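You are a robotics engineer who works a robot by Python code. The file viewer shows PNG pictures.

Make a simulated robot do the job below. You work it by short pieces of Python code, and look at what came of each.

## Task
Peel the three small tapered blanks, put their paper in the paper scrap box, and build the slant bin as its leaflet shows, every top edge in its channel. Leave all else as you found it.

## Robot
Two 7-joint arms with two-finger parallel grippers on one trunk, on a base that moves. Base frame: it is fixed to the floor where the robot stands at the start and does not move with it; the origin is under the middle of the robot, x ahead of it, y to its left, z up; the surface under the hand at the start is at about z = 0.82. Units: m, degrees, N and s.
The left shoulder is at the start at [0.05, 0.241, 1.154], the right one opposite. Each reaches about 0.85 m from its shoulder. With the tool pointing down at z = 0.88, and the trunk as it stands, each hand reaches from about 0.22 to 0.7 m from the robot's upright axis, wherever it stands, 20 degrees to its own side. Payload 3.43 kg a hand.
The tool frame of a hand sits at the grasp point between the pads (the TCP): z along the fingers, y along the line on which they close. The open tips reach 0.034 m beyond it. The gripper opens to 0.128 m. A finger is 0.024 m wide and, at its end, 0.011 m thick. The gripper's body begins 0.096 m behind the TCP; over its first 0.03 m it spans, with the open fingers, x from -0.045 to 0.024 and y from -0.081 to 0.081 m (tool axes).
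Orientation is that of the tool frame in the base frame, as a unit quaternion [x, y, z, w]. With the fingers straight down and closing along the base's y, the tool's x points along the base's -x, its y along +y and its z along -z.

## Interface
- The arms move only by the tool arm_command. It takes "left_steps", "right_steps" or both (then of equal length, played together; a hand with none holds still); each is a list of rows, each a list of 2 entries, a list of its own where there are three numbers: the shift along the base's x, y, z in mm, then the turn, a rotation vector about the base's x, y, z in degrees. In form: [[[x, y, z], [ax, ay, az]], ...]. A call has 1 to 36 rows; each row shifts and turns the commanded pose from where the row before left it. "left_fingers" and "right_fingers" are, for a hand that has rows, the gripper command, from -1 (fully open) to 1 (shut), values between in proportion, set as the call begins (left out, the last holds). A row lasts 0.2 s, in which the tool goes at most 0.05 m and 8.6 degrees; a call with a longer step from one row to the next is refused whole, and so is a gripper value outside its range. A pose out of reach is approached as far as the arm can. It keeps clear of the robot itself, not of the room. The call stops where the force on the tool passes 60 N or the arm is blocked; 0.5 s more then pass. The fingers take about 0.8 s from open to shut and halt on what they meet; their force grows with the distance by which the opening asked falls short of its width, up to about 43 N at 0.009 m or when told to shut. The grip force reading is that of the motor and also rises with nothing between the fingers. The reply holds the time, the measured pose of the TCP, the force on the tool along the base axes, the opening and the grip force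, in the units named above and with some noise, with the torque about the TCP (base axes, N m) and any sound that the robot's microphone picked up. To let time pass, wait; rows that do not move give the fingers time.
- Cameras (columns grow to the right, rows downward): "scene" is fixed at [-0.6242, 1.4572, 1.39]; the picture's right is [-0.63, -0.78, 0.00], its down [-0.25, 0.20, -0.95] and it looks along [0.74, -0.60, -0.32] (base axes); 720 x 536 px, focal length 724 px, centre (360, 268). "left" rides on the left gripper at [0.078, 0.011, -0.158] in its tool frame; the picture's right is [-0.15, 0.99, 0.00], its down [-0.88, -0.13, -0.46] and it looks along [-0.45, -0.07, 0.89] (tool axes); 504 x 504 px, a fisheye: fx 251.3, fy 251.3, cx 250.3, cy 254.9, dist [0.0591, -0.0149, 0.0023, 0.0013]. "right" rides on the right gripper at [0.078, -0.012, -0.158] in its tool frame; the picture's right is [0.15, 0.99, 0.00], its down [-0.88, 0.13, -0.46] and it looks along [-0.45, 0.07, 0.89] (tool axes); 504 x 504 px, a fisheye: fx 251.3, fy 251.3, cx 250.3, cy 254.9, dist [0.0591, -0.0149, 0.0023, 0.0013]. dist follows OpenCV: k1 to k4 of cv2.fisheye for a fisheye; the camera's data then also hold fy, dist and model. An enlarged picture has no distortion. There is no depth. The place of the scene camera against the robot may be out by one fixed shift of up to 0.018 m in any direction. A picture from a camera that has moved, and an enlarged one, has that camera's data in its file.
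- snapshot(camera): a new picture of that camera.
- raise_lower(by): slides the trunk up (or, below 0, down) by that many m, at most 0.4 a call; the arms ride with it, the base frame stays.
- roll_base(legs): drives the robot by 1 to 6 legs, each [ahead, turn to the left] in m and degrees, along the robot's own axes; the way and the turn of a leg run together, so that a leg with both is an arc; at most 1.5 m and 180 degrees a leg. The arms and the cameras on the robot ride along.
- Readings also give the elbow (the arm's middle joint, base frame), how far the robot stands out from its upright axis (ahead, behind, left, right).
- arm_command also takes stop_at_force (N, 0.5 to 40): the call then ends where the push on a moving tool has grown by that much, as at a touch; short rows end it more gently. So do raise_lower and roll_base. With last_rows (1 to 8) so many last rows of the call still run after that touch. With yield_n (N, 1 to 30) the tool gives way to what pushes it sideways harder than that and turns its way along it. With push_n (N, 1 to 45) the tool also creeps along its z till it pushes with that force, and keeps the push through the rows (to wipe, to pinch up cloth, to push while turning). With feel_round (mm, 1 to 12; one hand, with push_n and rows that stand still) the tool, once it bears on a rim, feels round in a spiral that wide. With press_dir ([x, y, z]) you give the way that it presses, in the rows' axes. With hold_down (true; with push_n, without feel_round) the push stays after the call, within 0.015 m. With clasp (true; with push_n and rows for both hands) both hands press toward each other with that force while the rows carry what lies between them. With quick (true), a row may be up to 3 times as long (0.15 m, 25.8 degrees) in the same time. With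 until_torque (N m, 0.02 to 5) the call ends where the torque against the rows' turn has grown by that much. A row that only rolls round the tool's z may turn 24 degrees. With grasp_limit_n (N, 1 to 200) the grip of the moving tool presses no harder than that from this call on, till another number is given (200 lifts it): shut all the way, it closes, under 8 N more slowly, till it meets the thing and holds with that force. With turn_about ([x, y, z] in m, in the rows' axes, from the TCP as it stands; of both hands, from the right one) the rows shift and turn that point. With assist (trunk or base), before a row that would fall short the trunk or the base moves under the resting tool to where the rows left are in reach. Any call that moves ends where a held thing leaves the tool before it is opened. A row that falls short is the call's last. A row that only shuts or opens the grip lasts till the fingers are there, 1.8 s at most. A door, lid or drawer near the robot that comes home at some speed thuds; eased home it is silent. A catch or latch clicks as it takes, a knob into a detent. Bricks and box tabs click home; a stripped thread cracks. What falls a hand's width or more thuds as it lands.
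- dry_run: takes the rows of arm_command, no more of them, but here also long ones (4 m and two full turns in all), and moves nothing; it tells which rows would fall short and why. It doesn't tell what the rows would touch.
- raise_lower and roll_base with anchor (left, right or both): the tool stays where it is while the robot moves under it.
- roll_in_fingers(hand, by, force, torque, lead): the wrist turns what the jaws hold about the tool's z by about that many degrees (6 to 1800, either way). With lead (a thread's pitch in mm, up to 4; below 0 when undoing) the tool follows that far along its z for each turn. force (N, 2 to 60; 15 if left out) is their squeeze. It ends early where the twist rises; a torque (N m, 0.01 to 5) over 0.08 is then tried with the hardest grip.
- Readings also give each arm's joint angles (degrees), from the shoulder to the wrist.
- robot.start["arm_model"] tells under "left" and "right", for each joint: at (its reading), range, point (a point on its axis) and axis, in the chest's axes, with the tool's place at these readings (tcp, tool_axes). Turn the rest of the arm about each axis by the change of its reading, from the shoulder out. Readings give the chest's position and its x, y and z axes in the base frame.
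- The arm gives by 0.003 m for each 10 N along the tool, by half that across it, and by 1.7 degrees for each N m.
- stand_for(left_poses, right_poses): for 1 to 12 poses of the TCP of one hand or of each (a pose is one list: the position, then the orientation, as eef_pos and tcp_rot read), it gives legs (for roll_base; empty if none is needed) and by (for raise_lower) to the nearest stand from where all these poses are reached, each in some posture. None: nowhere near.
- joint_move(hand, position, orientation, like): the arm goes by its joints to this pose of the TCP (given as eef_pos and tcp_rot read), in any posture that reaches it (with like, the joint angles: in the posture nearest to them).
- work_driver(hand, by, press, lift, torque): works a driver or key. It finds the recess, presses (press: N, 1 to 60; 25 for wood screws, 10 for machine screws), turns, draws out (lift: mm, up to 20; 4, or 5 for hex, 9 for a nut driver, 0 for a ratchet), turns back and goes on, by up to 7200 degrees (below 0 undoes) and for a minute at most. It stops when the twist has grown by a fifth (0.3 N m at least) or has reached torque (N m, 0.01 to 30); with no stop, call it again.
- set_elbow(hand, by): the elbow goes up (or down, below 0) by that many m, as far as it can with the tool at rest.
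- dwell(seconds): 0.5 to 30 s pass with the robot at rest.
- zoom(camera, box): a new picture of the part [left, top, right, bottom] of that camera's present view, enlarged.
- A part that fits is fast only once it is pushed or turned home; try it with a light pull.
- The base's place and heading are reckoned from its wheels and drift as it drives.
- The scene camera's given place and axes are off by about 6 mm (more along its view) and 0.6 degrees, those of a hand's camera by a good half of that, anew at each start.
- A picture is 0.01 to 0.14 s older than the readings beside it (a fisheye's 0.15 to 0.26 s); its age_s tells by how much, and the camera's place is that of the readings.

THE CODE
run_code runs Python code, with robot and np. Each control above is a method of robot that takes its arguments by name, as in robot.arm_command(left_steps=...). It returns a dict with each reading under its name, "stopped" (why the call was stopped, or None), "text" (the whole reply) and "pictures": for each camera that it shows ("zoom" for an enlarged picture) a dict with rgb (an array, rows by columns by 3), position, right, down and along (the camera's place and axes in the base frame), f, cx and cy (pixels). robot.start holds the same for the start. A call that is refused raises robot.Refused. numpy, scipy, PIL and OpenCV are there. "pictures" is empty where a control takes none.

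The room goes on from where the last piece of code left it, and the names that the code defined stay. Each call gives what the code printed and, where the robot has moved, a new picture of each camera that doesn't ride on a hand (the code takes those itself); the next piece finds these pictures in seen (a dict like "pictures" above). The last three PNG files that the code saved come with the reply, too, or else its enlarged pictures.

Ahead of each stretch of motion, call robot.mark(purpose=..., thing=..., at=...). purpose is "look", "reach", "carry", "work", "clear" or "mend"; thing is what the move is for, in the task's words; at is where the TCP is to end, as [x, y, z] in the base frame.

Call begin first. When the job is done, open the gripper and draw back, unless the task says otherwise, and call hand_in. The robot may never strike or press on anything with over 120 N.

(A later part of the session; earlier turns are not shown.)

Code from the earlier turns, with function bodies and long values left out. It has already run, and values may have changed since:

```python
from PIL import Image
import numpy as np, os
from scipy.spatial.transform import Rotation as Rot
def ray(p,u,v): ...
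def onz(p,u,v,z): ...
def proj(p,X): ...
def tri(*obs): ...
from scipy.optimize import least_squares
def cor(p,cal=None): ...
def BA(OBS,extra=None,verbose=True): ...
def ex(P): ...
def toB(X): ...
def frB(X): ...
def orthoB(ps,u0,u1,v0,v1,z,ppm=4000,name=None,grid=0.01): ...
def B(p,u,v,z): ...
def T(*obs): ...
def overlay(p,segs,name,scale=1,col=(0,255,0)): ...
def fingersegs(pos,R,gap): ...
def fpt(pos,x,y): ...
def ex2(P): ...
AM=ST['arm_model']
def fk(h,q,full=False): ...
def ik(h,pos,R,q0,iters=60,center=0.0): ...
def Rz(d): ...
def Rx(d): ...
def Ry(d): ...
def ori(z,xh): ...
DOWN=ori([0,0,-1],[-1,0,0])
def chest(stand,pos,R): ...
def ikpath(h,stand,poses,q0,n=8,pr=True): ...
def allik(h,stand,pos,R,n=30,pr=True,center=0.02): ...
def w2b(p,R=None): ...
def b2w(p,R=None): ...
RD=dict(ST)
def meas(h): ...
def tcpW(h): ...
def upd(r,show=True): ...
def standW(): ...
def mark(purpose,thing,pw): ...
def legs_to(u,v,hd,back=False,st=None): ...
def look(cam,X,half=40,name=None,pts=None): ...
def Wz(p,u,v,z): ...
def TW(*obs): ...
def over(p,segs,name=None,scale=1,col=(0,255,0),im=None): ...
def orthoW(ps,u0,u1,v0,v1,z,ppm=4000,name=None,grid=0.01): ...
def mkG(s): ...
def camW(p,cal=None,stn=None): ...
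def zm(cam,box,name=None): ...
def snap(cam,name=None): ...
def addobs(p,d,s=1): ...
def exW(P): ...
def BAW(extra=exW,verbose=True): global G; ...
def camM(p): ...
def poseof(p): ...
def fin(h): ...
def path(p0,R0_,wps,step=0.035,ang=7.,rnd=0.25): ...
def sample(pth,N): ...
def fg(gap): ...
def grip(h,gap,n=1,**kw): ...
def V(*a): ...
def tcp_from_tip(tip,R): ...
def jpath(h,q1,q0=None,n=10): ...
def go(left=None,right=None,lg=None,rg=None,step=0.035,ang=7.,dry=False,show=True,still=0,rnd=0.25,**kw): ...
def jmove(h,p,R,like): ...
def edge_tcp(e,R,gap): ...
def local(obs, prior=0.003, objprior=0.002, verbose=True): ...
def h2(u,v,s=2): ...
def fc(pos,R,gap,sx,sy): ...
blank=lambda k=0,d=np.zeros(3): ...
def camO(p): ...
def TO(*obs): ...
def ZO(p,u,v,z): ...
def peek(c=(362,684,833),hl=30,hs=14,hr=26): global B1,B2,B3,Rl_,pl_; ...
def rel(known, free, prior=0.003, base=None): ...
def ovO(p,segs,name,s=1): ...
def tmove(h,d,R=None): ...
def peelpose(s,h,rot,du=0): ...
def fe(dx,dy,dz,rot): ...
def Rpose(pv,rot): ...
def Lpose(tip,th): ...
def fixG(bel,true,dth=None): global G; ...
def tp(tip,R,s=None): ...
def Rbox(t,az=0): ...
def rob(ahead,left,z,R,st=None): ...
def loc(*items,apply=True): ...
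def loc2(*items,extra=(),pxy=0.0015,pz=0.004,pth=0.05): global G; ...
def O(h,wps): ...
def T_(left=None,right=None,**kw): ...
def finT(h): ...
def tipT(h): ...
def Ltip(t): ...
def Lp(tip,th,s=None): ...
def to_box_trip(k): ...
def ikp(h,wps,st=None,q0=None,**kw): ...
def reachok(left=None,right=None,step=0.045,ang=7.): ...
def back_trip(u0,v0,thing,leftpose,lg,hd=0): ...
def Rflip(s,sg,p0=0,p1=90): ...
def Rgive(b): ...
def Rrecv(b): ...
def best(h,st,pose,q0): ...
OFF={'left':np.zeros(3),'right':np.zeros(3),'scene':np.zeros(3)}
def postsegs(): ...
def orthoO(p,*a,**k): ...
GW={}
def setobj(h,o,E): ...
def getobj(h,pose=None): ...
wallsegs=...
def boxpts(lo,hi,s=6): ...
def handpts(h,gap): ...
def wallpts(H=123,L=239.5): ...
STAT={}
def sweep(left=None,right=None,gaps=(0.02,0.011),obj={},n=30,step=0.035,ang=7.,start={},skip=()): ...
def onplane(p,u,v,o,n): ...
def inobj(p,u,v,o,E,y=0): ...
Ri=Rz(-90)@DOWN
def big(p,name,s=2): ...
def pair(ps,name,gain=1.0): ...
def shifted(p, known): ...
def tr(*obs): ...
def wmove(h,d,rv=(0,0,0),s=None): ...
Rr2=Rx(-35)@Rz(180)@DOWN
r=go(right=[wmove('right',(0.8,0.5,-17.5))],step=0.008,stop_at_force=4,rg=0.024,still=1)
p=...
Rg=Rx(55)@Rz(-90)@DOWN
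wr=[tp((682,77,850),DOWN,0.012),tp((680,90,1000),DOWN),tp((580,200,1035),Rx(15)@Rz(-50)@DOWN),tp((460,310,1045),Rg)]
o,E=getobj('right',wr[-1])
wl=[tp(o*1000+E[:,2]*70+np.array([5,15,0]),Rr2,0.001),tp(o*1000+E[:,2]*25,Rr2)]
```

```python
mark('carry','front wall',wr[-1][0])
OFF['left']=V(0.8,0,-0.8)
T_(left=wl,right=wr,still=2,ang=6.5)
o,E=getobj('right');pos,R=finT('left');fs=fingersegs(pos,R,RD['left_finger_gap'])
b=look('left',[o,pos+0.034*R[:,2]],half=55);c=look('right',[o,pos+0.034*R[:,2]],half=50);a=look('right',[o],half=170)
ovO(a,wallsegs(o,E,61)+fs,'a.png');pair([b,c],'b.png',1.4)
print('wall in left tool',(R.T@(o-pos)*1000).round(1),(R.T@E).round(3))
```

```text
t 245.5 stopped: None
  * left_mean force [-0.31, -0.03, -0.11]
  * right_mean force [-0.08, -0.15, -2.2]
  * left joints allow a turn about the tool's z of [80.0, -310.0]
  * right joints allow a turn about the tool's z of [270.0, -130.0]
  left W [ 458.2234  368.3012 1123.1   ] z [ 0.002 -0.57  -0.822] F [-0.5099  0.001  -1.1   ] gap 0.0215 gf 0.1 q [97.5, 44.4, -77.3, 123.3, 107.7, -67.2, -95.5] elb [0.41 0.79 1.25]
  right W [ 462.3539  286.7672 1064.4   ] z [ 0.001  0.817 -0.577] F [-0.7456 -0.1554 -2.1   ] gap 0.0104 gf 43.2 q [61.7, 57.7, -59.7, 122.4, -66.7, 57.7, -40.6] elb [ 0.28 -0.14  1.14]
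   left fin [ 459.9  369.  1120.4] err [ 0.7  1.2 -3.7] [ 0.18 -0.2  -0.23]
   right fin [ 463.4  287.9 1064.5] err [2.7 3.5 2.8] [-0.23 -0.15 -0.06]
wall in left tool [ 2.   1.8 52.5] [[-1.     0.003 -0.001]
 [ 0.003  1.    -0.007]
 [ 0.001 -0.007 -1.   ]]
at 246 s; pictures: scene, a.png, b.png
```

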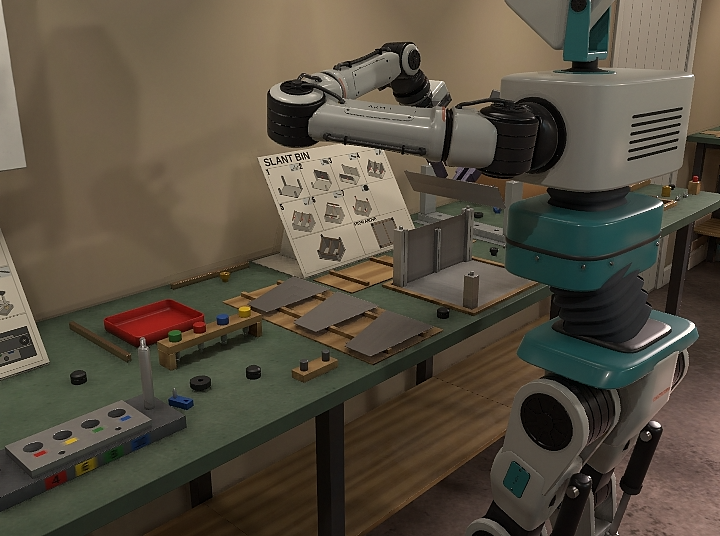

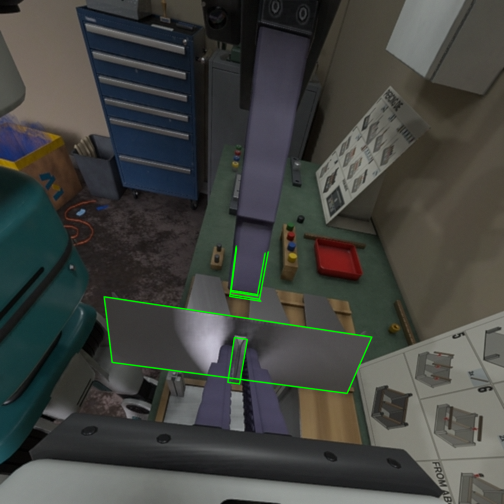

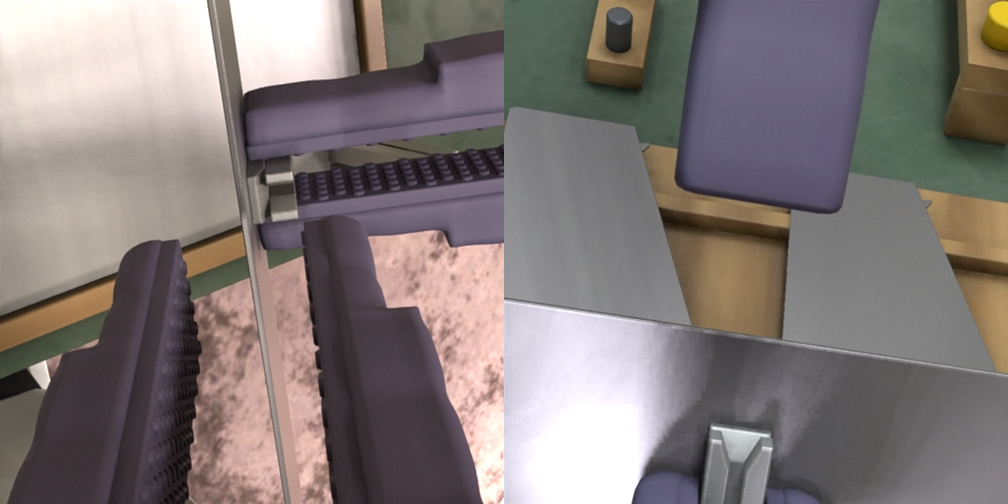

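```python
print('edge',inobj(c,0,303,o,E,.75),inobj(c,504,373,o,E,.75))
print('rib start',inobj(c,207,424,o,E,2.2),inobj(c,268,431,o,E,2.2))
for y in (14,20): print('finger',y,inobj(c,172,189,o,E,y),inobj(c,341,214,o,E,y))
for uv in ((213,0),(289,504)):
    print(uv,(R.T@(onplane(b,*uv,o,E[:,2])-pos)*1000).round(1))
```

```text
edge [42.8  0.8 -1.3] [-45.1   0.8  -0.3]
rib start [  5.    2.2 -16.5] [ -5.9   2.2 -16.2]
finger 14 [15.8 14.  22.1] [-10.3  14.   22.4]
finger 20 [15.7 20.  22.7] [-9.6 20.  22.9]
(213, 0) [50.4  0.3 52.5]
(289, 504) [-63.1   0.2  52.6]
at 246 s; pictures: none, as the robot has not moved
```

```python
tgt=tmove('left',(3.0,0.2,35))
mark('reach','front wall',tgt[0])
go(left=[tgt],step=0.014,still=1,stop_at_force=6)
c=look('right',[o],half=40);b=look('left',[o],half=55);pair([b,c],'b.png',1.4)
pos,R=finT('left');print('wall in left tool',(R.T@(o-pos)*1000).round(1))
```

```text
t 247.3 stopped: None
  * left joints allow a turn about the tool's z of [80.0, -310.0]
  left W [ 462.9903  349.484  1094.4   ] z [ 0.002 -0.57  -0.822] F [ 0.0605  0.804  -0.9   ] gap 0.0215 gf 0.0 q [94.2, 41.2, -80.7, 123.0, 101.4, -63.6, -93.9] elb [0.43 0.78 1.24]
  right W [ 462.6292  287.1197 1064.5   ] z [ 0.002  0.817 -0.576] F [ 0.4713  0.3128 -2.3   ] gap 0.0104 gf 42.8 q [61.2, 57.6, -60.0, 122.3, -67.1, 57.4, -41.2] elb [ 0.28 -0.14  1.14]
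   left fin [ 463.4  348.8 1091.2] err [ 1.2  1.2 -4.3] [ 0.13 -0.15 -0.11]
wall in left tool [-1.4  1.8 17. ]
at 247 s; pictures: scene, b.png
```

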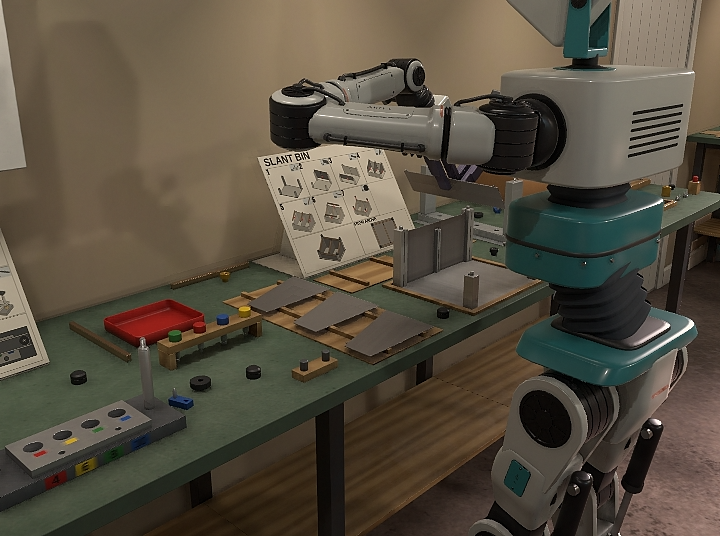

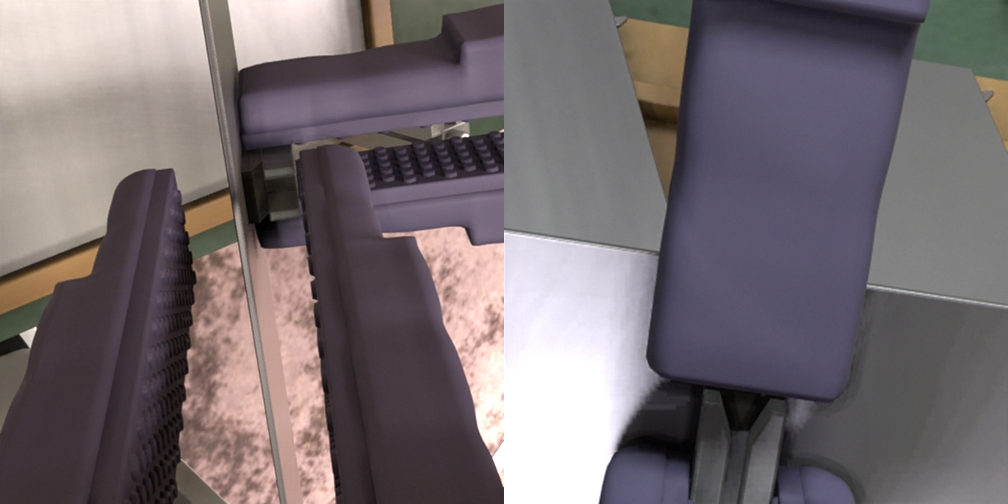

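```python
print('finger',inobj(c,143,372,o,E,20),inobj(c,342,401,o,E,20))
grip('left',0,1)
GW['left']=(np.array([0.000,0,0.0212]),np.array([[-1.,0,0],[0,1,0],[0,0,-1]]))
pr,Rr_=finT('right')
wr0=[(pr-0.035*Rr_[:,2],Rr_,0.02)]
wr2=[tp((450,150,1070),Rx(40)@Rz(-120)@DOWN),tp((405,50,1000),Rx(20)@Rz(180)@DOWN)]
wl2=[tp((445,325,1075),Rx(-15)@Rz(-160)@DOWN),tp((400,270,1030),Rz(-115)@DOWN),tp((373.3,237.6,985),Ri),tp((373.3,237.6,958),Ri,0.02)]
ikp('right',wr0+wr2);ikp('left',wl2)
sweep(wl2,wr2,gaps=(0.0015,0.026),obj={'left':wallpts(61)},start={'right':wr0[0][:2]})
```

```text
finger [ 12.7  20.  -11. ] [-12.3  20.  -11. ]
t 248.1 stopped: None
  * left_mean force [-0.41, 0.36, 0.24]
  * right_mean force [0.32, -0.67, -1.64]
  * left joints allow a turn about the tool's z of [80.0, -310.0]
  left W [ 461.8933  350.1138 1093.5   ] z [ 0.002 -0.57  -0.822] F [-0.195   0.5495 -0.6   ] gap 0.0008 gf 43.2 q [94.2, 41.2, -80.7, 123.2, 101.4, -63.5, -93.8] elb [0.43 0.78 1.24]
  right W [ 462.7856  286.884  1064.6   ] z [ 0.004  0.818 -0.575] F [ 1.391  -0.6892 -2.8   ] gap 0.0104 gf 43.2 q [61.1, 57.7, -59.9, 122.2, -67.0, 57.3, -41.3] elb [ 0.28 -0.14  1.14]
right [ 62.  62. -57. 121. -61.  61. -44.] err 0.000 elbow [ 0.26 -0.15  1.15] wrist [0.46 0.06 1.22]
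right [ 70.  76. -56. 117. -56.  80. -22.] err 0.000 elbow [ 0.2  -0.18  1.2 ] wrist [ 0.45 -0.02  1.28]
right [ 69.  88. -61. 124. -69.  86.  33.] err 0.000 elbow [ 0.14 -0.19  1.22] wrist [ 0.4  -0.04  1.25]
left [107.  24. -85. 114. 108. -80. -65.] err 0.000 elbow [0.45 0.69 1.31] wrist [0.45 0.39 1.34]
left [113.  -0. -95. 102. 112. -81. -12.] err 0.000 elbow [0.45 0.56 1.34] wrist [0.4  0.27 1.3 ]
left [ 113.   -9. -100.  100.  111.  -74.   18.] err 0.000 elbow [0.44 0.52 1.33] wrist [0.37 0.24 1.26]
left [ 110.  -10. -103.  100.  108.  -71.   19.] err 0.000 elbow [0.45 0.51 1.32] wrist [0.37 0.24 1.23]
{('left_obj', 'BL'): (48, 11), ('left_obj', 'back'): (61, 12), ('left', 'right'): (30, 0), ('left_obj', 'right'): (31, 0), ('left_obj', 'FL'): (10, 29), ('left_obj', 'FR'): (10, 29)}
at 248 s; pictures: scene
```

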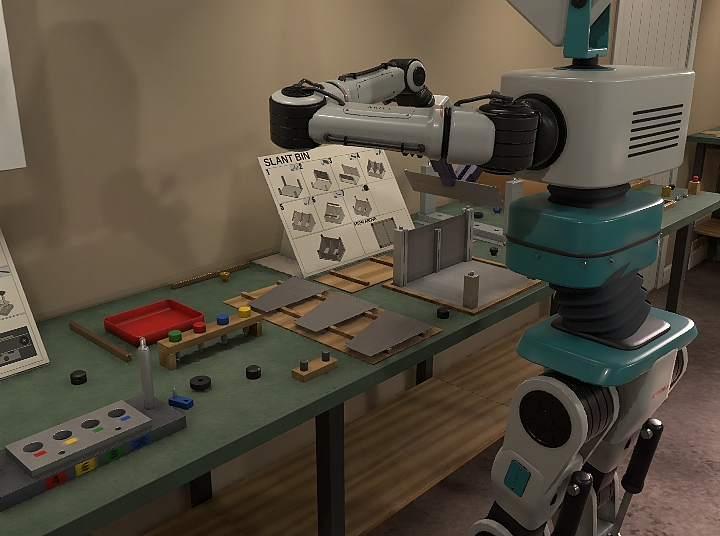

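```python
GW['left']=(np.array([0.0005,0,0.0227]),GW['left'][1])
mark('clear','front wall',wr0[0][0])
grip('right',0.026,1)
T_(right=wr0,show=False)
mark('carry','front wall',tp((373.3,237.6,872),Ri)[0])
OFF['left']=V(0.3,-3.5,0.3)
T_(left=wl2,right=wr2,still=2,ang=6)
o,E=getobj('left');print(o*1000,E)
a=look('scene',[V(373,238,920)],half=55);ovO(a,wallsegs(o,E,61)+postsegs(),'c.png')
s1=look('scene',[V(373,357,902)],half=14);s2=look('scene',[V(373,118,902)],half=14)
l1=look('left',[V(373,362,895)],half=26);r1=look('right',[V(373,118,898)],half=22)
pair([s1,s2],'a.png',1.5);pair([l1,r1],'b.png',1.2)
```

```text
t 248.9 stopped: None
  * left_mean force [0.02, 0.38, -0.05]
  * right_mean force [0.19, -0.39, -0.89]
  * right joints allow a turn about the tool's z of [270.0, -130.0]
  left W [ 462.0894  350.0742 1093.3   ] z [-0.    -0.57  -0.822] F [ 0.0782 -0.1178  0.6   ] gap 0.0007 gf 43.2 q [94.2, 41.1, -80.7, 123.1, 101.4, -63.6, -93.7] elb [0.43 0.78 1.24]
  right W [ 462.8836  286.8642 1064.7   ] z [ 0.004  0.818 -0.575] F [-0.2169 -0.5683 -0.4   ] gap 0.0256 gf 0.1 q [61.1, 57.7, -59.9, 122.2, -67.0, 57.3, -41.3] elb [ 0.28 -0.14  1.14]
t 254.2 stopped: None
  * left_mean force [-0.06, -0.28, -1.9]
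  * right_mean force [0.07, -0.18, -0.16]
  * left joints allow a turn about the tool's z of [190.0, -120.0]
  * right joints allow a turn about the tool's z of [130.0, -200.0]
  left W [372.4812 241.8809 989.1   ] z [ 0.003 -0.003 -1.   ] F [ 0.2753  0.3525 -2.3   ] gap 0.0007 gf 43.0 q [109.4, -9.1, -102.9, 101.6, 106.3, -71.0, 19.4] elb [0.45 0.52 1.31]
  right W [ 407.7867   39.9862 1031.7   ] z [-0.    0.34 -0.94] F [ 0.3921 -0.0792 -0.1   ] gap 0.0256 gf 0.1 q [66.3, 87.1, -58.7, 124.2, -70.0, 86.0, 33.3] elb [ 0.15 -0.19  1.22]
   left fin [370.5 241.7 987.5] err [-2.5  0.6 -4.2] [-0.06 -0.03 -0.38]
   right fin [ 410.9   42.3 1028.8] err [ 5.2  1.7 -0.3] [-0.01 -0.02  0.15]
[370.8323 238.6705 965.1177] [[-0.0066  1.     -0.0006]
 [-1.     -0.0066  0.001 ]
 [ 0.001   0.0006  1.    ]]
at 254 s; pictures: scene, c.png, a.png, b.png
```

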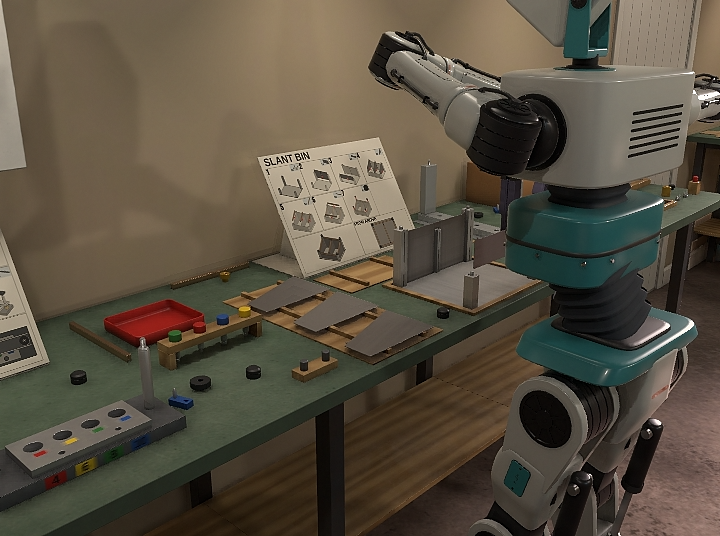

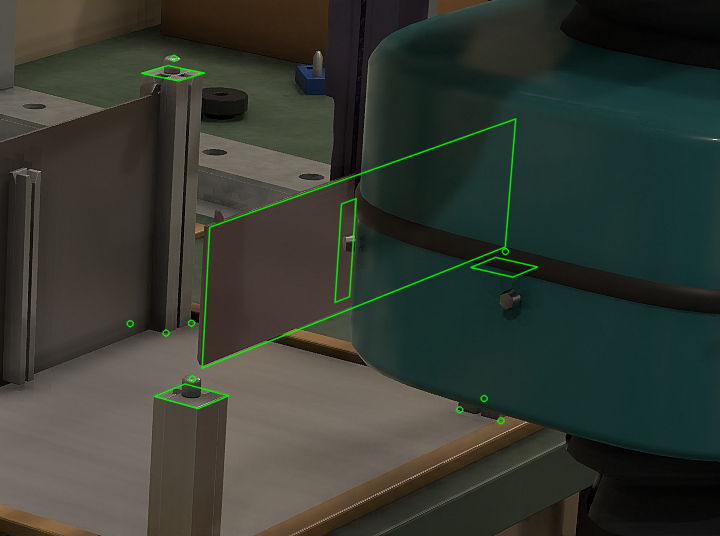

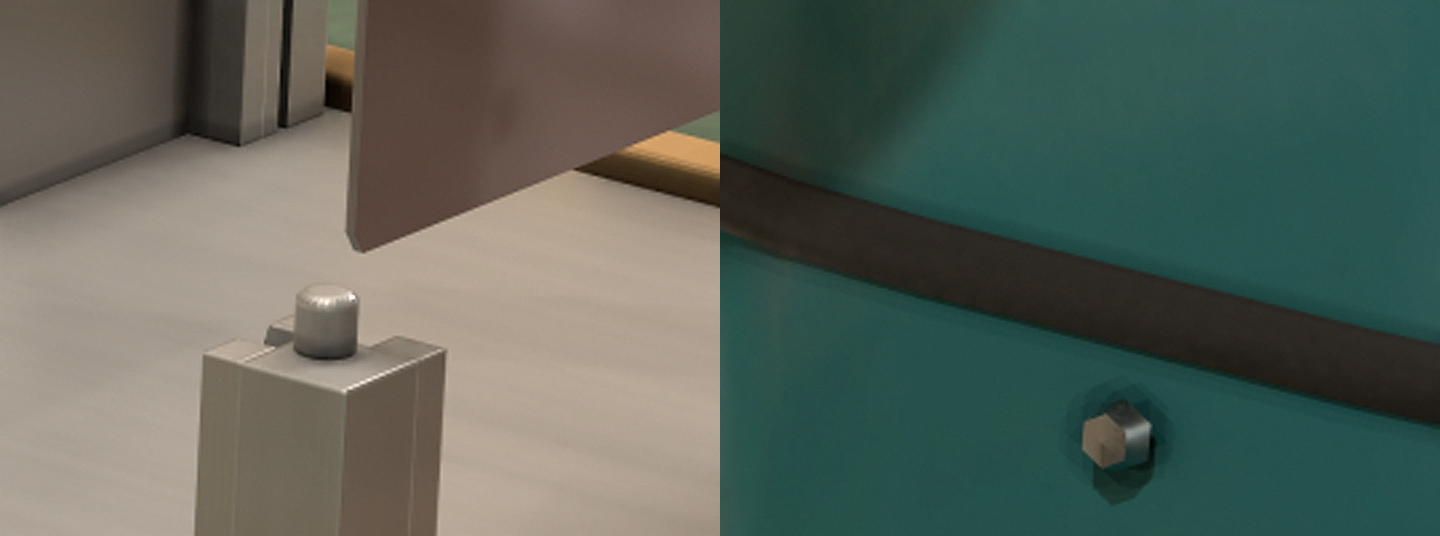

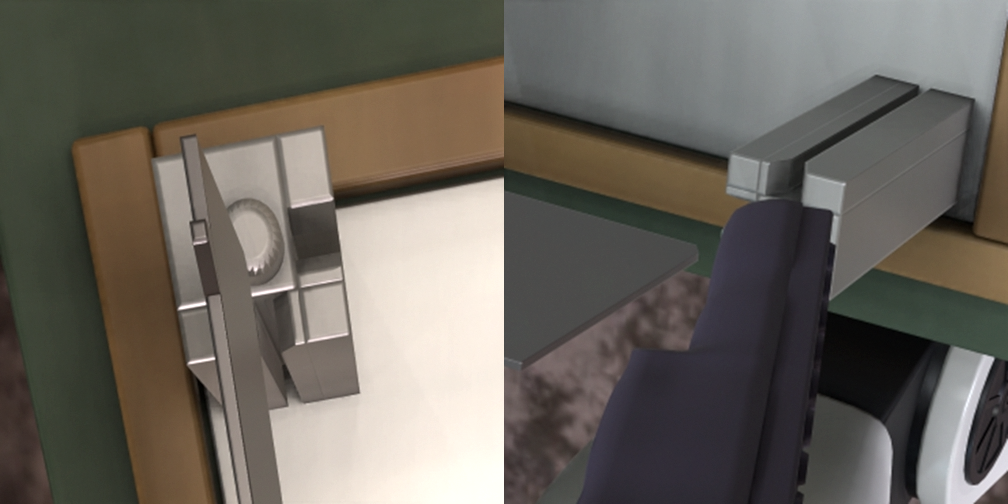

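```python
q1=shifted(s1,[('FLs',203,353),('FLo',344,393),('FLw',447,350)])
ql=shifted(l1,[('FLo',152,158),('FLs',324,127),('FLi',350,333),('FLw',187,363)])
qr=shifted(r1,[('FRi',225,156),('FRs',341,184)])
X,e=tr((q1,346,231),(ql,251,285));print('left corner +u face',X,e)
print('top left',onz(ql,188,137,X[2]/1000+0.059)*1000)
for z in (X[2]-3,X[2]-2,X[2]-1): print('right bottom corner +u face at z',z,onz(qr,187,242,z/1000)*1000, 'chamfer top',onz(qr,194,252,(z+2)/1000)*1000)
b=look('right',[V(373,118,910),V(373,200,960)],half=40,name='b.png')
c=look('left',[V(373,113,892),V(373,200,900)],half=30,name='c.png')
```

```text
scene shift [-0.16 -0.09  0.08] res [0.15 0.23 0.1 ]
left shift [0.78 1.05 1.84] res [0.11 0.22 0.23 0.13]
right shift [-1.91 -2.81 -0.57] res [0.2  0.23]
left corner +u face [373.67 357.11 907.01] [0.84 0.84]
top left [372.1972 359.6469 966.01  ]
right bottom corner +u face at z 904.01 [371.3109 123.9802 904.01  ] chamfer top [370.6889 121.5678 906.01  ]
right bottom corner +u face at z 905.01 [371.7177 123.5158 905.01  ] chamfer top [371.1009 121.1087 907.01  ]
right bottom corner +u face at z 906.01 [372.1246 123.0514 906.01  ] chamfer top [371.5129 120.6496 908.01  ]
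at 254 s; pictures: b.png, c.png
```

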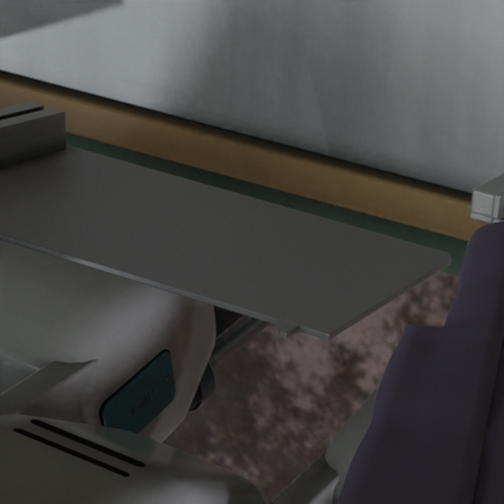

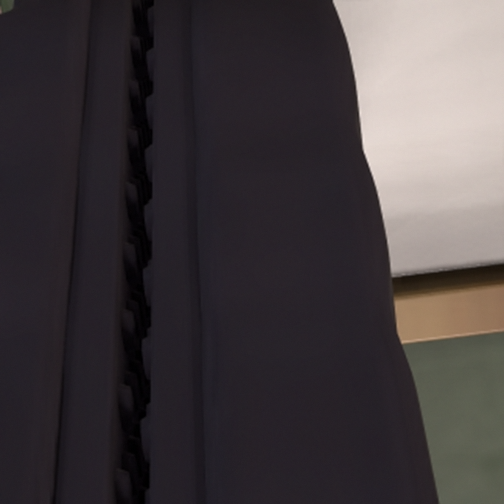

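```python
def sameshift(p,q,p0):
    r=camO(p);r['position']=r['position']+(q['position']-camO(p0)['position']);return r
def fitpose(o0,E0,obs,prior=(0.004,0.03),pr=True):
    # obs: (cam dict,u,v,A,B) ray meets line A-B (object mm); B None -> point
    rs=[(ray(q,u,v),np.array(A,float)/1000,None if B is None else np.array(B,float)/1000) for q,u,v,A,B in obs]
    def res(x):
        E=Rot.from_rotvec(x[3:6]).as_matrix()@E0;o=o0+x[:3];r=[]
        for (c,d),A,B in rs:
            a=o+E@A
            if B is None:
                w=a-c;r+=list((w-d*(w@d))/0.0003)
            else:
                n=np.cross(d,E@(B-A));r.append((a-c)@n/np.linalg.norm(n)/0.0003)
        return np.r_[r,x[:3]/prior[0],x[3:]/prior[1]]
    s=least_squares(res,np.zeros(6),loss='soft_l1',x_scale=[.001]*3+[.01]*3)
    if pr: print('res',(s.fun[:-6]*0.3).round(1),'d',(s.x[:3]*1000).round(1),'rot',np.degrees(s.x[3:]).round(2))
    return o0+s.x[:3],Rot.from_rotvec(s.x[3:6]).as_matrix()@E0
qb=sameshift(b,qr,r1)
# front wall frame: ex=-v, ey=+u (rib side), ez=up
L2=119.4;H=61
def ed(n,f): 
    y=0.75*f
    return {'top':((-L2,y,0),(L2,y,0)),'bot':((-L2,y,-H),(L2,y,-H)),'m':((-L2,y,0),(-L2,y,-H)),'p':((L2,y,0),(L2,y,-H))}[n]
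obs=[(q1,346,231,*ed('m',1)),(q1,355,0,*ed('m',1)),(q1,356,235,*ed('m',-1)),(q1,366,0,*ed('m',-1)),(q1,365,252,*ed('bot',-1)),(q1,720,110,*ed('bot',-1)),
 (qb,72,149,*ed('bot',1)),(qb,443,251,*ed('bot',1)),(qb,451,259,*ed('p',1)),(qb,330,334,(L2,.75,0),None),(qb,0,237,*ed('top',1)),
 (ql,188,137,(-L2,0,0),None),(ql,231,504,*ed('top',0)),(ql,270,504,*ed('bot',1))]
o2,E2=fitpose(o,E,obs)
for nm,A in (('top centre',(0,0,0)),('bottom left',(-L2,0,-H)),('bottom right',(L2,0,-H))): print(nm,((o2+E2@V(*A))*1000).round(1))
print(E2)
a=look('scene',[V(373,310,935)],half=30);ovO(a,wallsegs(o2,E2,61,238.8),'a.png')
```

```text
res [-0.  -0.5 -0.  -0.4 -0.5  0.5 -0.2  0.3 -0.  -0.1  0.1  0.1 -0.6 -0.4  0.3  0.1 -1.  -1.1] d [0.  1.7 0.3] rot [ 0.74  0.26 -0.09]
top centre [370.9 240.4 965.4]
bottom left [371.6 360.5 905.8]
bottom right [369.7 121.8 903. ]
[[-0.0081  1.      0.004 ]
 [-0.9999 -0.008  -0.0119]
 [-0.0119 -0.0041  0.9999]]
at 254 s; pictures: a.png
```

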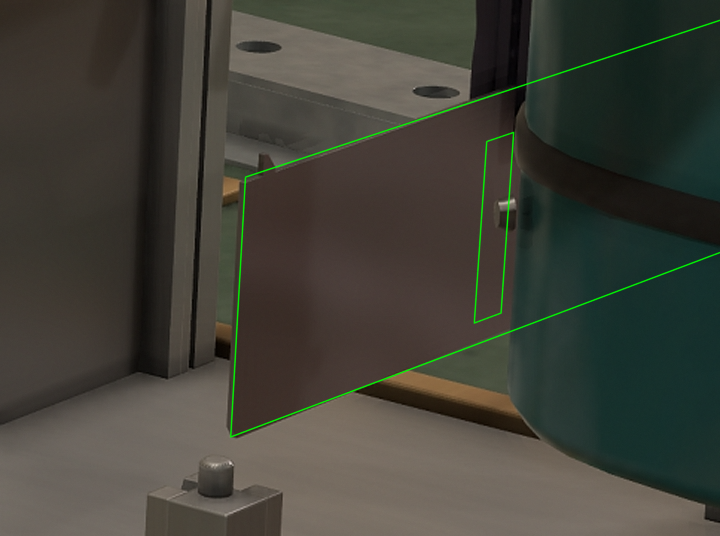

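```python
from scipy.ndimage import map_coordinates,gaussian_filter
def edgepts(p,a,b,w=7,n=12,sign=0,t0=0.05,t1=0.95):
    im=gaussian_filter(p['rgb'].astype(float),(1,1,0));a=np.array(a,float);b=np.array(b,float);t=(b-a)/np.linalg.norm(b-a);nn=np.array([-t[1],t[0]])
    out=[];s=np.arange(-w,w+.01,.25)
    for f in np.linspace(t0,t1,n):
        c=a+f*(b-a);pr=0
        P=c[None,None]+s[:,None,None]*nn+np.arange(-4,5)[None,:,None]*t
        pr=np.stack([map_coordinates(im[...,k],[P[...,1],P[...,0]],order=1,mode='nearest').mean(1) for k in range(3)],1)
        g=np.gradient(pr,axis=0);m=np.linalg.norm(g,axis=1) if sign==0 else sign*g.sum(1)
        out.append(c+s[np.argmax(m)]*nn)
    out=np.array(out);d=(out-a)@nn;f=(out-a)@t
    k=np.ones(n,bool)
    for it in range(3):
        co=np.polyfit(f[k],d[k],1);e=d-np.polyval(co,f);k=np.abs(e)<max(0.6,2*np.median(np.abs(e)))
    ends=[a+x*t+np.polyval(co,x)*nn for x in (f[k].min(),f[k].max())]
    return np.round(ends,1),round(float(np.std(e[k])),2),int(k.sum())
qa=sameshift(a,q1,s1)
for nm,p,A,B in (('s left',a,(239,182),(227,425)),('s bot',a,(240,435),(505,335)),('s top',a,(280,167),(470,100)),('s1 left',s1,(355,0),(346,228)),('s1 bot',s1,(368,251),(570,171)),
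   ('r bot',b,(75,150),(440,250)),('r end',b,(449,266),(333,338)),('r top',b,(0,242),(270,326)),('l top',l1,(210,297),(226,504)),('l bot',l1,(252,295),(270,504))):
    print(nm,edgepts(p,A,B,w=5))
pair([a],'a.png',1.6);pair([b,l1],'b.png',1.5)
```

```text
s left (array([[238.6, 194.2],
       [226.8, 412.8]]), 0.22, 12)
s bot (array([[253.6, 430.9],
       [490.2, 336. ]]), 0.11, 11)
s top (array([[291. , 168. ],
       [460.5, 103.4]]), 1.29, 12)
s1 left (array([[356.6,  11.5],
       [345.6, 216.6]]), 0.22, 10)
s1 bot (array([[378. , 246.7],
       [559.5, 173.9]]), 0.07, 12)
r bot (array([[ 94. , 152.1],
       [421.8, 244.8]]), 0.0, 12)
r end (array([[432.7, 273.9],
       [338.3, 333.6]]), 0.11, 11)
r top (array([[ 58.8, 256.3],
       [257.5, 318.6]]), 0.16, 8)
l top (array([[211.8, 307.3],
       [224.3, 493.7]]), 3.59, 12)
l bot (array([[255.4, 305.2],
       [271.5, 493.3]]), 2.32, 11)
at 254 s; pictures: a.png, b.png
```

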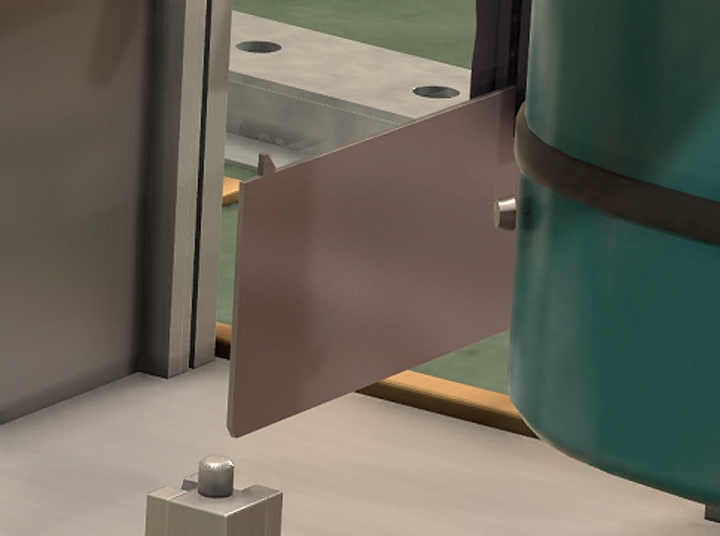

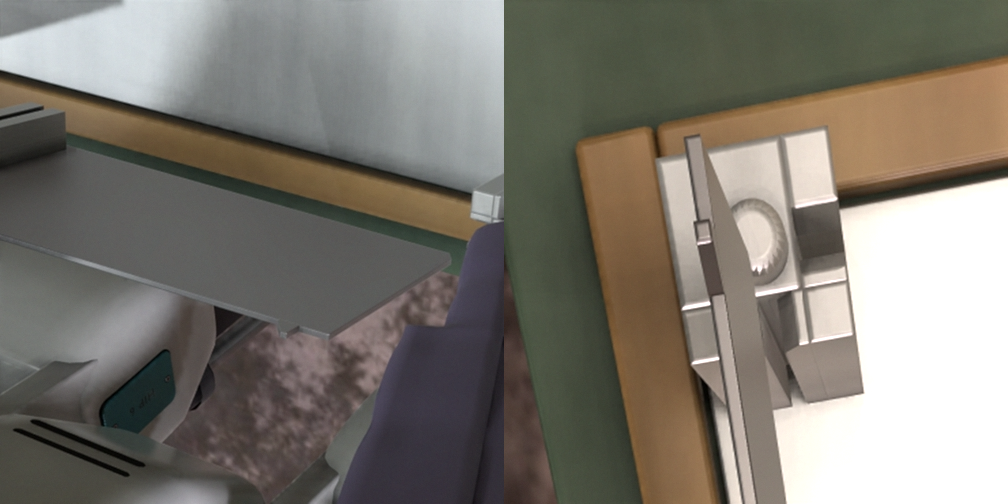

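```python
def EO(q,p,A,B,line,**k):
    e,sd,n=edgepts(p,A,B,**k)
    return [(q,*e[0],*line),(q,*e[1],*line)]
for H in (60.5,61,61.5):
  for L2 in (119.4,):
    obs=EO(qa,a,(239,182),(227,425),ed('m',1),w=5)+EO(qa,a,(240,435),(505,335),ed('bot',-1),w=5)+EO(qa,a,(290,167),(440,110),ed('top',1),w=4,sign=-1)\
     +EO(qb,b,(75,150),(440,250),ed('bot',1),w=5)+EO(qb,b,(449,266),(333,338),ed('p',-1),w=5)+EO(qb,b,(30,248),(270,322),ed('top',-1),w=4)\
     +[(ql,188,137,(-L2,0,0),None),(ql,241,504,*ed('top',0)),(ql,272.4,504,*ed('bot',1))]
    o2,E2=fitpose(o,E,obs)
    for nm,A in (('top centre',(0,0,0)),('bottom left',(-L2,0,-H)),('bottom right',(L2,0,-H))): print(nm,((o2+E2@V(*A))*1000).round(1),end='; ')
    print()
```

```text
res [-0.2 -0.1  0.2  0.6 -0.3 -0.2 -0.   0.   0.  -0.1  0.2 -0.  -0.2  0.1  0.  -0.2 -1.4] d [ 0.3  1.8 -0.1] rot [ 0.2  -0.15 -0.01]
top centre [371.2 240.5 965. ]; bottom left [372.2 360.  904.8]; bottom right [370.5 121.2 904.2]; 
res [-0.2 -0.1  0.5  1.  -0.5 -0.3 -0.  -0.1  0.1 -0.1  0.2 -0.  -0.2  0.2  0.  -0.2 -1.3] d [ 0.3  1.8 -0. ] rot [ 0.28 -0.04 -0.03]
top centre [371.1 240.5 965.1]; bottom left [372.1 360.1 904.6]; bottom right [370.4 121.4 903.6]; 
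res [-0.2 -0.1  0.8  1.5 -0.6 -0.4 -0.1 -0.1  0.1 -0.1  0.2 -0.  -0.2  0.2  0.1 -0.2 -1.2] d [0.3 1.9 0. ] rot [ 0.34  0.09 -0.04]
top centre [371.1 240.5 965.1]; bottom left [371.9 360.2 904.2]; bottom right [370.2 121.5 903. ];
at 254 s; pictures: none, as the robot has not moved
```

```python
H=60
OFF['left']=OFF['left']+V(0.5,1.3,0.5);OFF['right']=OFF['right']+V(-1.9,-2.8,-0.5)
GW['left']=(np.array([0.001,0,0.0233]),GW['left'][1])
o,E=getobj('left');print(o*1000)
go(left=[wmove('left',(2.0,-3.0,-3.5),(0,0,0.55))],step=0.008,still=2)
o,E=getobj('left');print(o*1000,E)
s1=look('scene',[V(373,357,902)],half=14)
l1=look('left',[V(373,362,895)],half=26);r1=look('right',[V(373,118,898)],half=22)
pair([s1],'a.png',1.5);pair([l1,r1],'b.png',1.2)
```

```text
[371.336  240.4699 965.0172]
t 254.9 stopped: None
  * left_mean force [0.29, 0.01, -2.48]
  * right_mean force [0.01, 0.31, 0.05]
  * left joints allow a turn about the tool's z of [190.0, -120.0]
  left W [374.1642 240.1125 985.7   ] z [-0.003  0.    -1.   ] F [-0.1178 -0.0782 -1.5   ] gap 0.0007 gf 42.5 q [109.0, -9.5, -103.2, 100.5, 106.5, -71.1, 19.5] elb [0.45 0.52 1.32]
  right W [ 407.9243   40.1624 1032.    ] z [-0.003  0.341 -0.94 ] F [ 0.5693  0.293  -1.3   ] gap 0.0256 gf 0.1 q [66.3, 87.0, -58.7, 124.3, -70.0, 86.1, 33.3] elb [ 0.15 -0.19  1.22]
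   left fin [372.5 242.  984.3] err [-2.5  3.9 -3.9] [ 0.04  0.24 -0.07]
[373.1775 240.7806 961.8495] [[ 0.0083  1.      0.0041]
 [-1.      0.0083 -0.0007]
 [-0.0007 -0.0041  1.    ]]
at 255 s; pictures: scene, a.png, b.png
```

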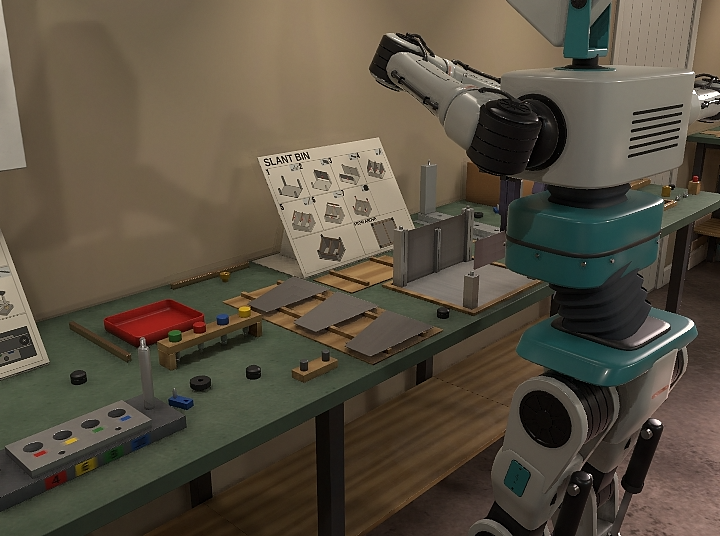

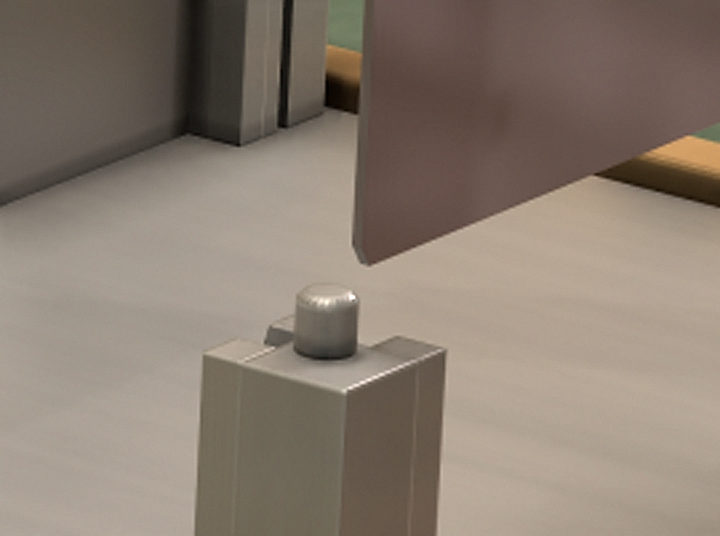

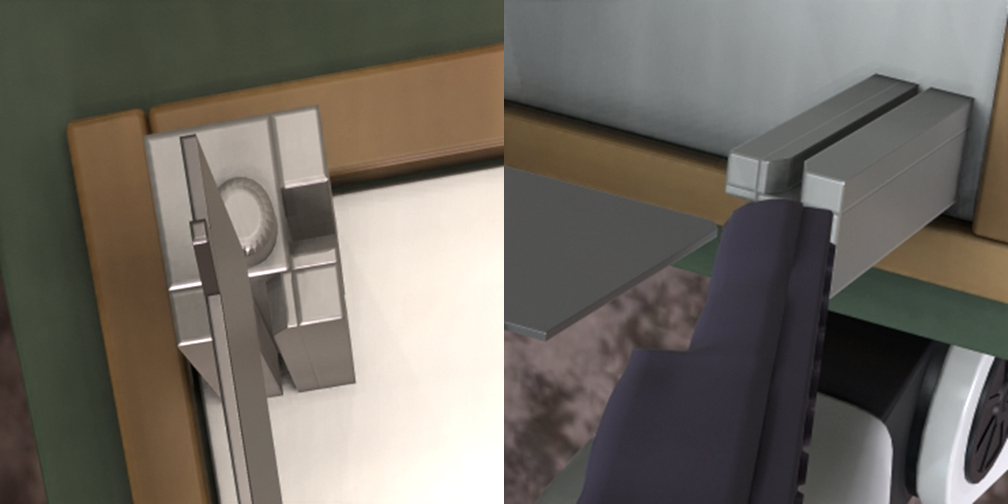

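```python
q1=shifted(s1,[('FLs',203,353),('FLo',344,393),('FLw',447,350)])
ql=shifted(l1,[('FLo',145,136),('FLs',318,106),('FLi',344,316),('FLw',179,346)])
qr=shifted(r1,[('FRi',224,155),('FRs',340,184)])
obs=EO(q1,s1,(363,0),(353,240),ed('m',1),w=5)+EO(q1,s1,(374,263),(590,177),ed('bot',-1),w=5)\
 +EO(qr,r1,(0,170),(205,225),ed('bot',1),w=5)+EO(qr,r1,(208,243),(48,337),ed('p',-1),w=5)\
 +[(qr,41,332,(L2,.75,0),None),(ql,188,136,(-L2,0,0),None),(ql,240,504,*ed('top',0))]
o2,E2=fitpose(o,E,obs)
for nm,A in (('top centre',(0,0,0)),('bottom left',(-L2,0,-H)),('bottom right',(L2,0,-H))): print(nm,((o2+E2@V(*A))*1000).round(1),end='; ')
```

```text
scene shift [-0.16 -0.09  0.08] res [0.15 0.23 0.1 ]
left shift [ 0.99 -2.31  1.63] res [0.17 0.24 0.31 0.2 ]
right shift [-0.15 -0.39 -0.26] res [0.14 0.14]
res [ 0.   0.2 -0.1  0.1  0.2  0.  -0.1 -0.   0.1  0.1 -0.  -0.4 -0.3 -0.  -0.1] d [ 0.2 -2.4  0.1] rot [ 0.31 -0.28 -0.1 ]
top centre [373.3 238.4 961.9]; bottom left [372.6 358.1 902.6]; bottom right [374.2 119.3 901.2];
at 255 s; pictures: none, as the robot has not moved
```

```python
OFF['left']=OFF['left']+V(0.2,-2.4,0.1)
r=go(left=[wmove('left',(0,-1.0,-2),(0,0,-0.3),0.003),wmove('left',(0,-1.0,-16),(0,0,-0.3),0.005),wmove('left',(0,-0.7,-72),(0,0,-0.3)),wmove('left',(0,-0.7,-83),(0,0,-0.3),0.003)],step=0.012,stop_at_force=10,rnd=0)
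o,E=getobj('left');print(o*1000,E)
a=look('scene',[V(373,300,860)],half=35)
ovO(a,wallsegs(V(373.3,237.6,882.3),np.array([[0,1,0],[-1,0,0],[0,0,1.]]),60,238.8),'a.png')
l1=look('left',[V(373,362,885)],half=40);r1=look('right',[V(373,150,850)],half=45);pair([l1,r1],'b.png',1.2)
```

```text
t 259.2 stopped: None
  * left joints allow a turn about the tool's z of [190.0, -110.0]
  left W [374.6929 239.6996 905.7   ] z [-0.002 -0.001 -1.   ] F [-0.2346  0.3535  5.5   ] gap 0.0007 gf 43.0 q [101.7, -13.0, -112.9, 98.6, 98.6, -63.3, 21.2] elb [0.45 0.5  1.27]
  right W [ 407.6699   40.4179 1032.    ] z [-0.003  0.341 -0.94 ] F [-0.3149 -0.5485 -0.8   ] gap 0.0256 gf 0.0 q [66.2, 87.1, -58.7, 124.3, -70.1, 85.9, 33.3] elb [ 0.15 -0.19  1.22]
   left fin [374.3 240.6 904.8] err [ 1.8 -0.7  3.5] [-0.16 -0.13 -0.13]
[375.2613 236.946  882.4313] [[ 0.0009  1.      0.0019]
 [-1.      0.0009  0.0021]
 [ 0.0021 -0.0019  1.    ]]
at 259 s; pictures: scene, a.png, b.png
```

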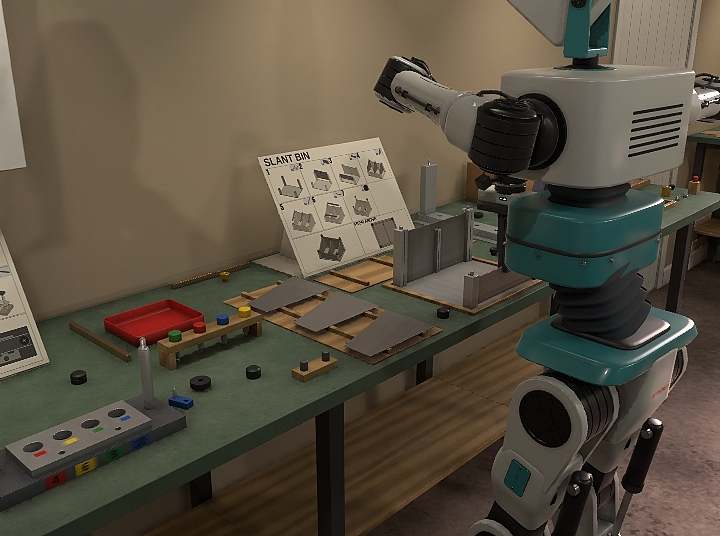

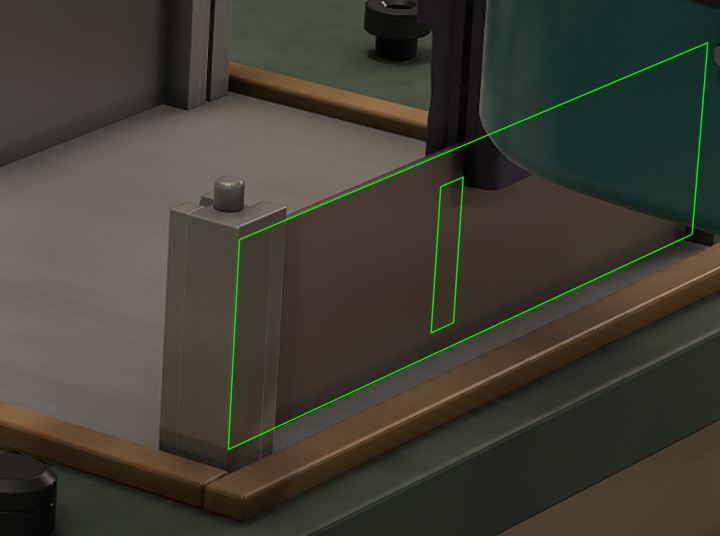

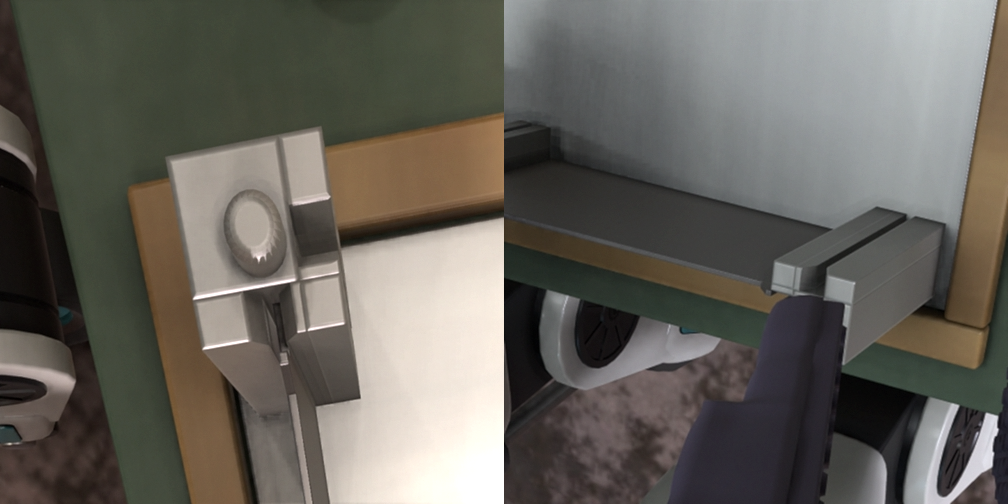

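```python
STAT['front']=boxpts((372,117,822),(384,358,883),6)
Rp=Rz(90)@DOWN
pl,Rl=finT('left')
wl=[(pl+V(0,0,60),Rl,0.03),tp((400,400,990),Rz(-10)@DOWN),tp((403,570,940),Rz(75)@DOWN),tp((401,602,870),Rp,0.025)]
ikp('left',wl+[tp((401,602,825),Rp),tp((420,560,980),Rz(60)@Rx(-10)@DOWN),tp((450,440,1030),Rx(-55)@DOWN)])
print(AM['left']['range'])
sweep(wl,None,gaps=(0.1,0.026),skip=('front',))
reachok(O('left',wl))
```

```text
left [ 103.  -10. -103.  100.  101.  -73.   20.] err 0.000 elbow [0.46 0.51 1.28] wrist [0.38 0.24 1.2 ]
left [ 120.   21. -109.  126.  110.  -69.   90.] err 0.000 elbow [0.43 0.68 1.36] wrist [0.4  0.4  1.26]
left [ 121.   59. -126.  142.   93.  -73.  156.] err 0.000 elbow [0.34 0.85 1.3 ] wrist [0.4  0.57 1.21]
left [  27.   62.  -41.  140.   66. -102.  157.] err 0.000 elbow [0.27 0.87 1.09] wrist [0.4  0.6  1.14]
left [  15.   58.  -37.  136.   55. -100.  152.] err 0.000 elbow [0.25 0.86 1.05] wrist [0.4  0.6  1.09]
left [ 67.  65. -57. 143.  86. -98. 141.] err 0.027 elbow [0.32 0.87 1.17] wrist [0.4  0.59 1.25]
left [ 37.  73. -39. 131. 115. -55.  45.] err 0.039 elbow [0.26 0.89 1.15] wrist [0.45 0.66 1.18]
[[-66.0, 170.0], [-23.0, 147.0], [-147.0, 147.0], [2.0, 144.0], [-164.0, 164.0], [-115.0, 115.0], [-172.0, 172.0]]
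{('left', 'table'): (51, 29), ('left', 'FL'): (68, 7)}
every row is in reach
at 259 s; pictures: scene
```

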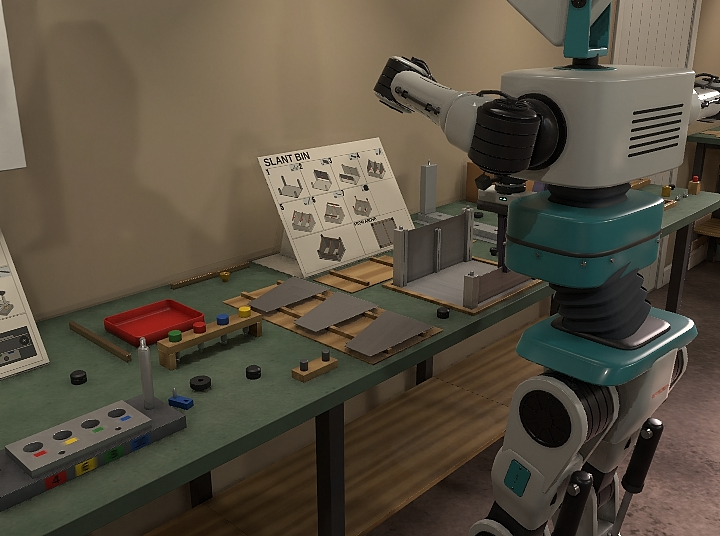

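```python
mark('clear','front wall',wl[0][0])
go(left=[wmove('left',(0,0,3.5))],lg=0.024,still=2,show=False)
mark('reach','first tapered panel',tp((401,602,825),Rp)[0])
OFF['left']=V(0.8,-1,0)
T_(left=wl,lg=0.116,still=2)
pL=snap('left')
orthoO(pL,0.33,0.66,0.48,0.72,0.8319,ppm=3000,name='a.png',grid=0.02)
pos,R=finT('left');a=look('scene',[V(401,602,850)],half=50);ovO(a,fingersegs(pos,R,RD['left_finger_gap']),'b.png')
Image.fromarray(pL['rgb']).save('c.png')
```

```text
t 266.4 stopped: None
  * left_mean force [0.37, 0.57, -0.42]
  * right_mean force [-0.19, -0.42, 0.01]
  * left joints allow a turn about the tool's z of [340.0, 0.0]
  left W [402.3906 602.4005 905.6   ] z [-0.004  0.002 -1.   ] F [ 0.391  -0.5891 -0.1   ] gap 0.1156 gf 0.1 q [100.0, 66.9, -121.5, 139.6, 75.5, -72.8, 167.3] elb [0.32 0.87 1.23]
  right W [ 409.2402   41.1207 1031.1   ] z [-0.003  0.341 -0.94 ] F [-0.2346  0.3535 -0.5   ] gap 0.0256 gf 0.1 q [66.4, 87.1, -59.0, 124.3, -70.1, 85.8, 33.2] elb [ 0.15 -0.19  1.22]
   left fin [403.3 600.9 903. ] err [ 3.1 -2.1 -1. ] [-0.08  0.24 -0.5 ]
at 266 s; pictures: scene, a.png, b.png, c.png
```

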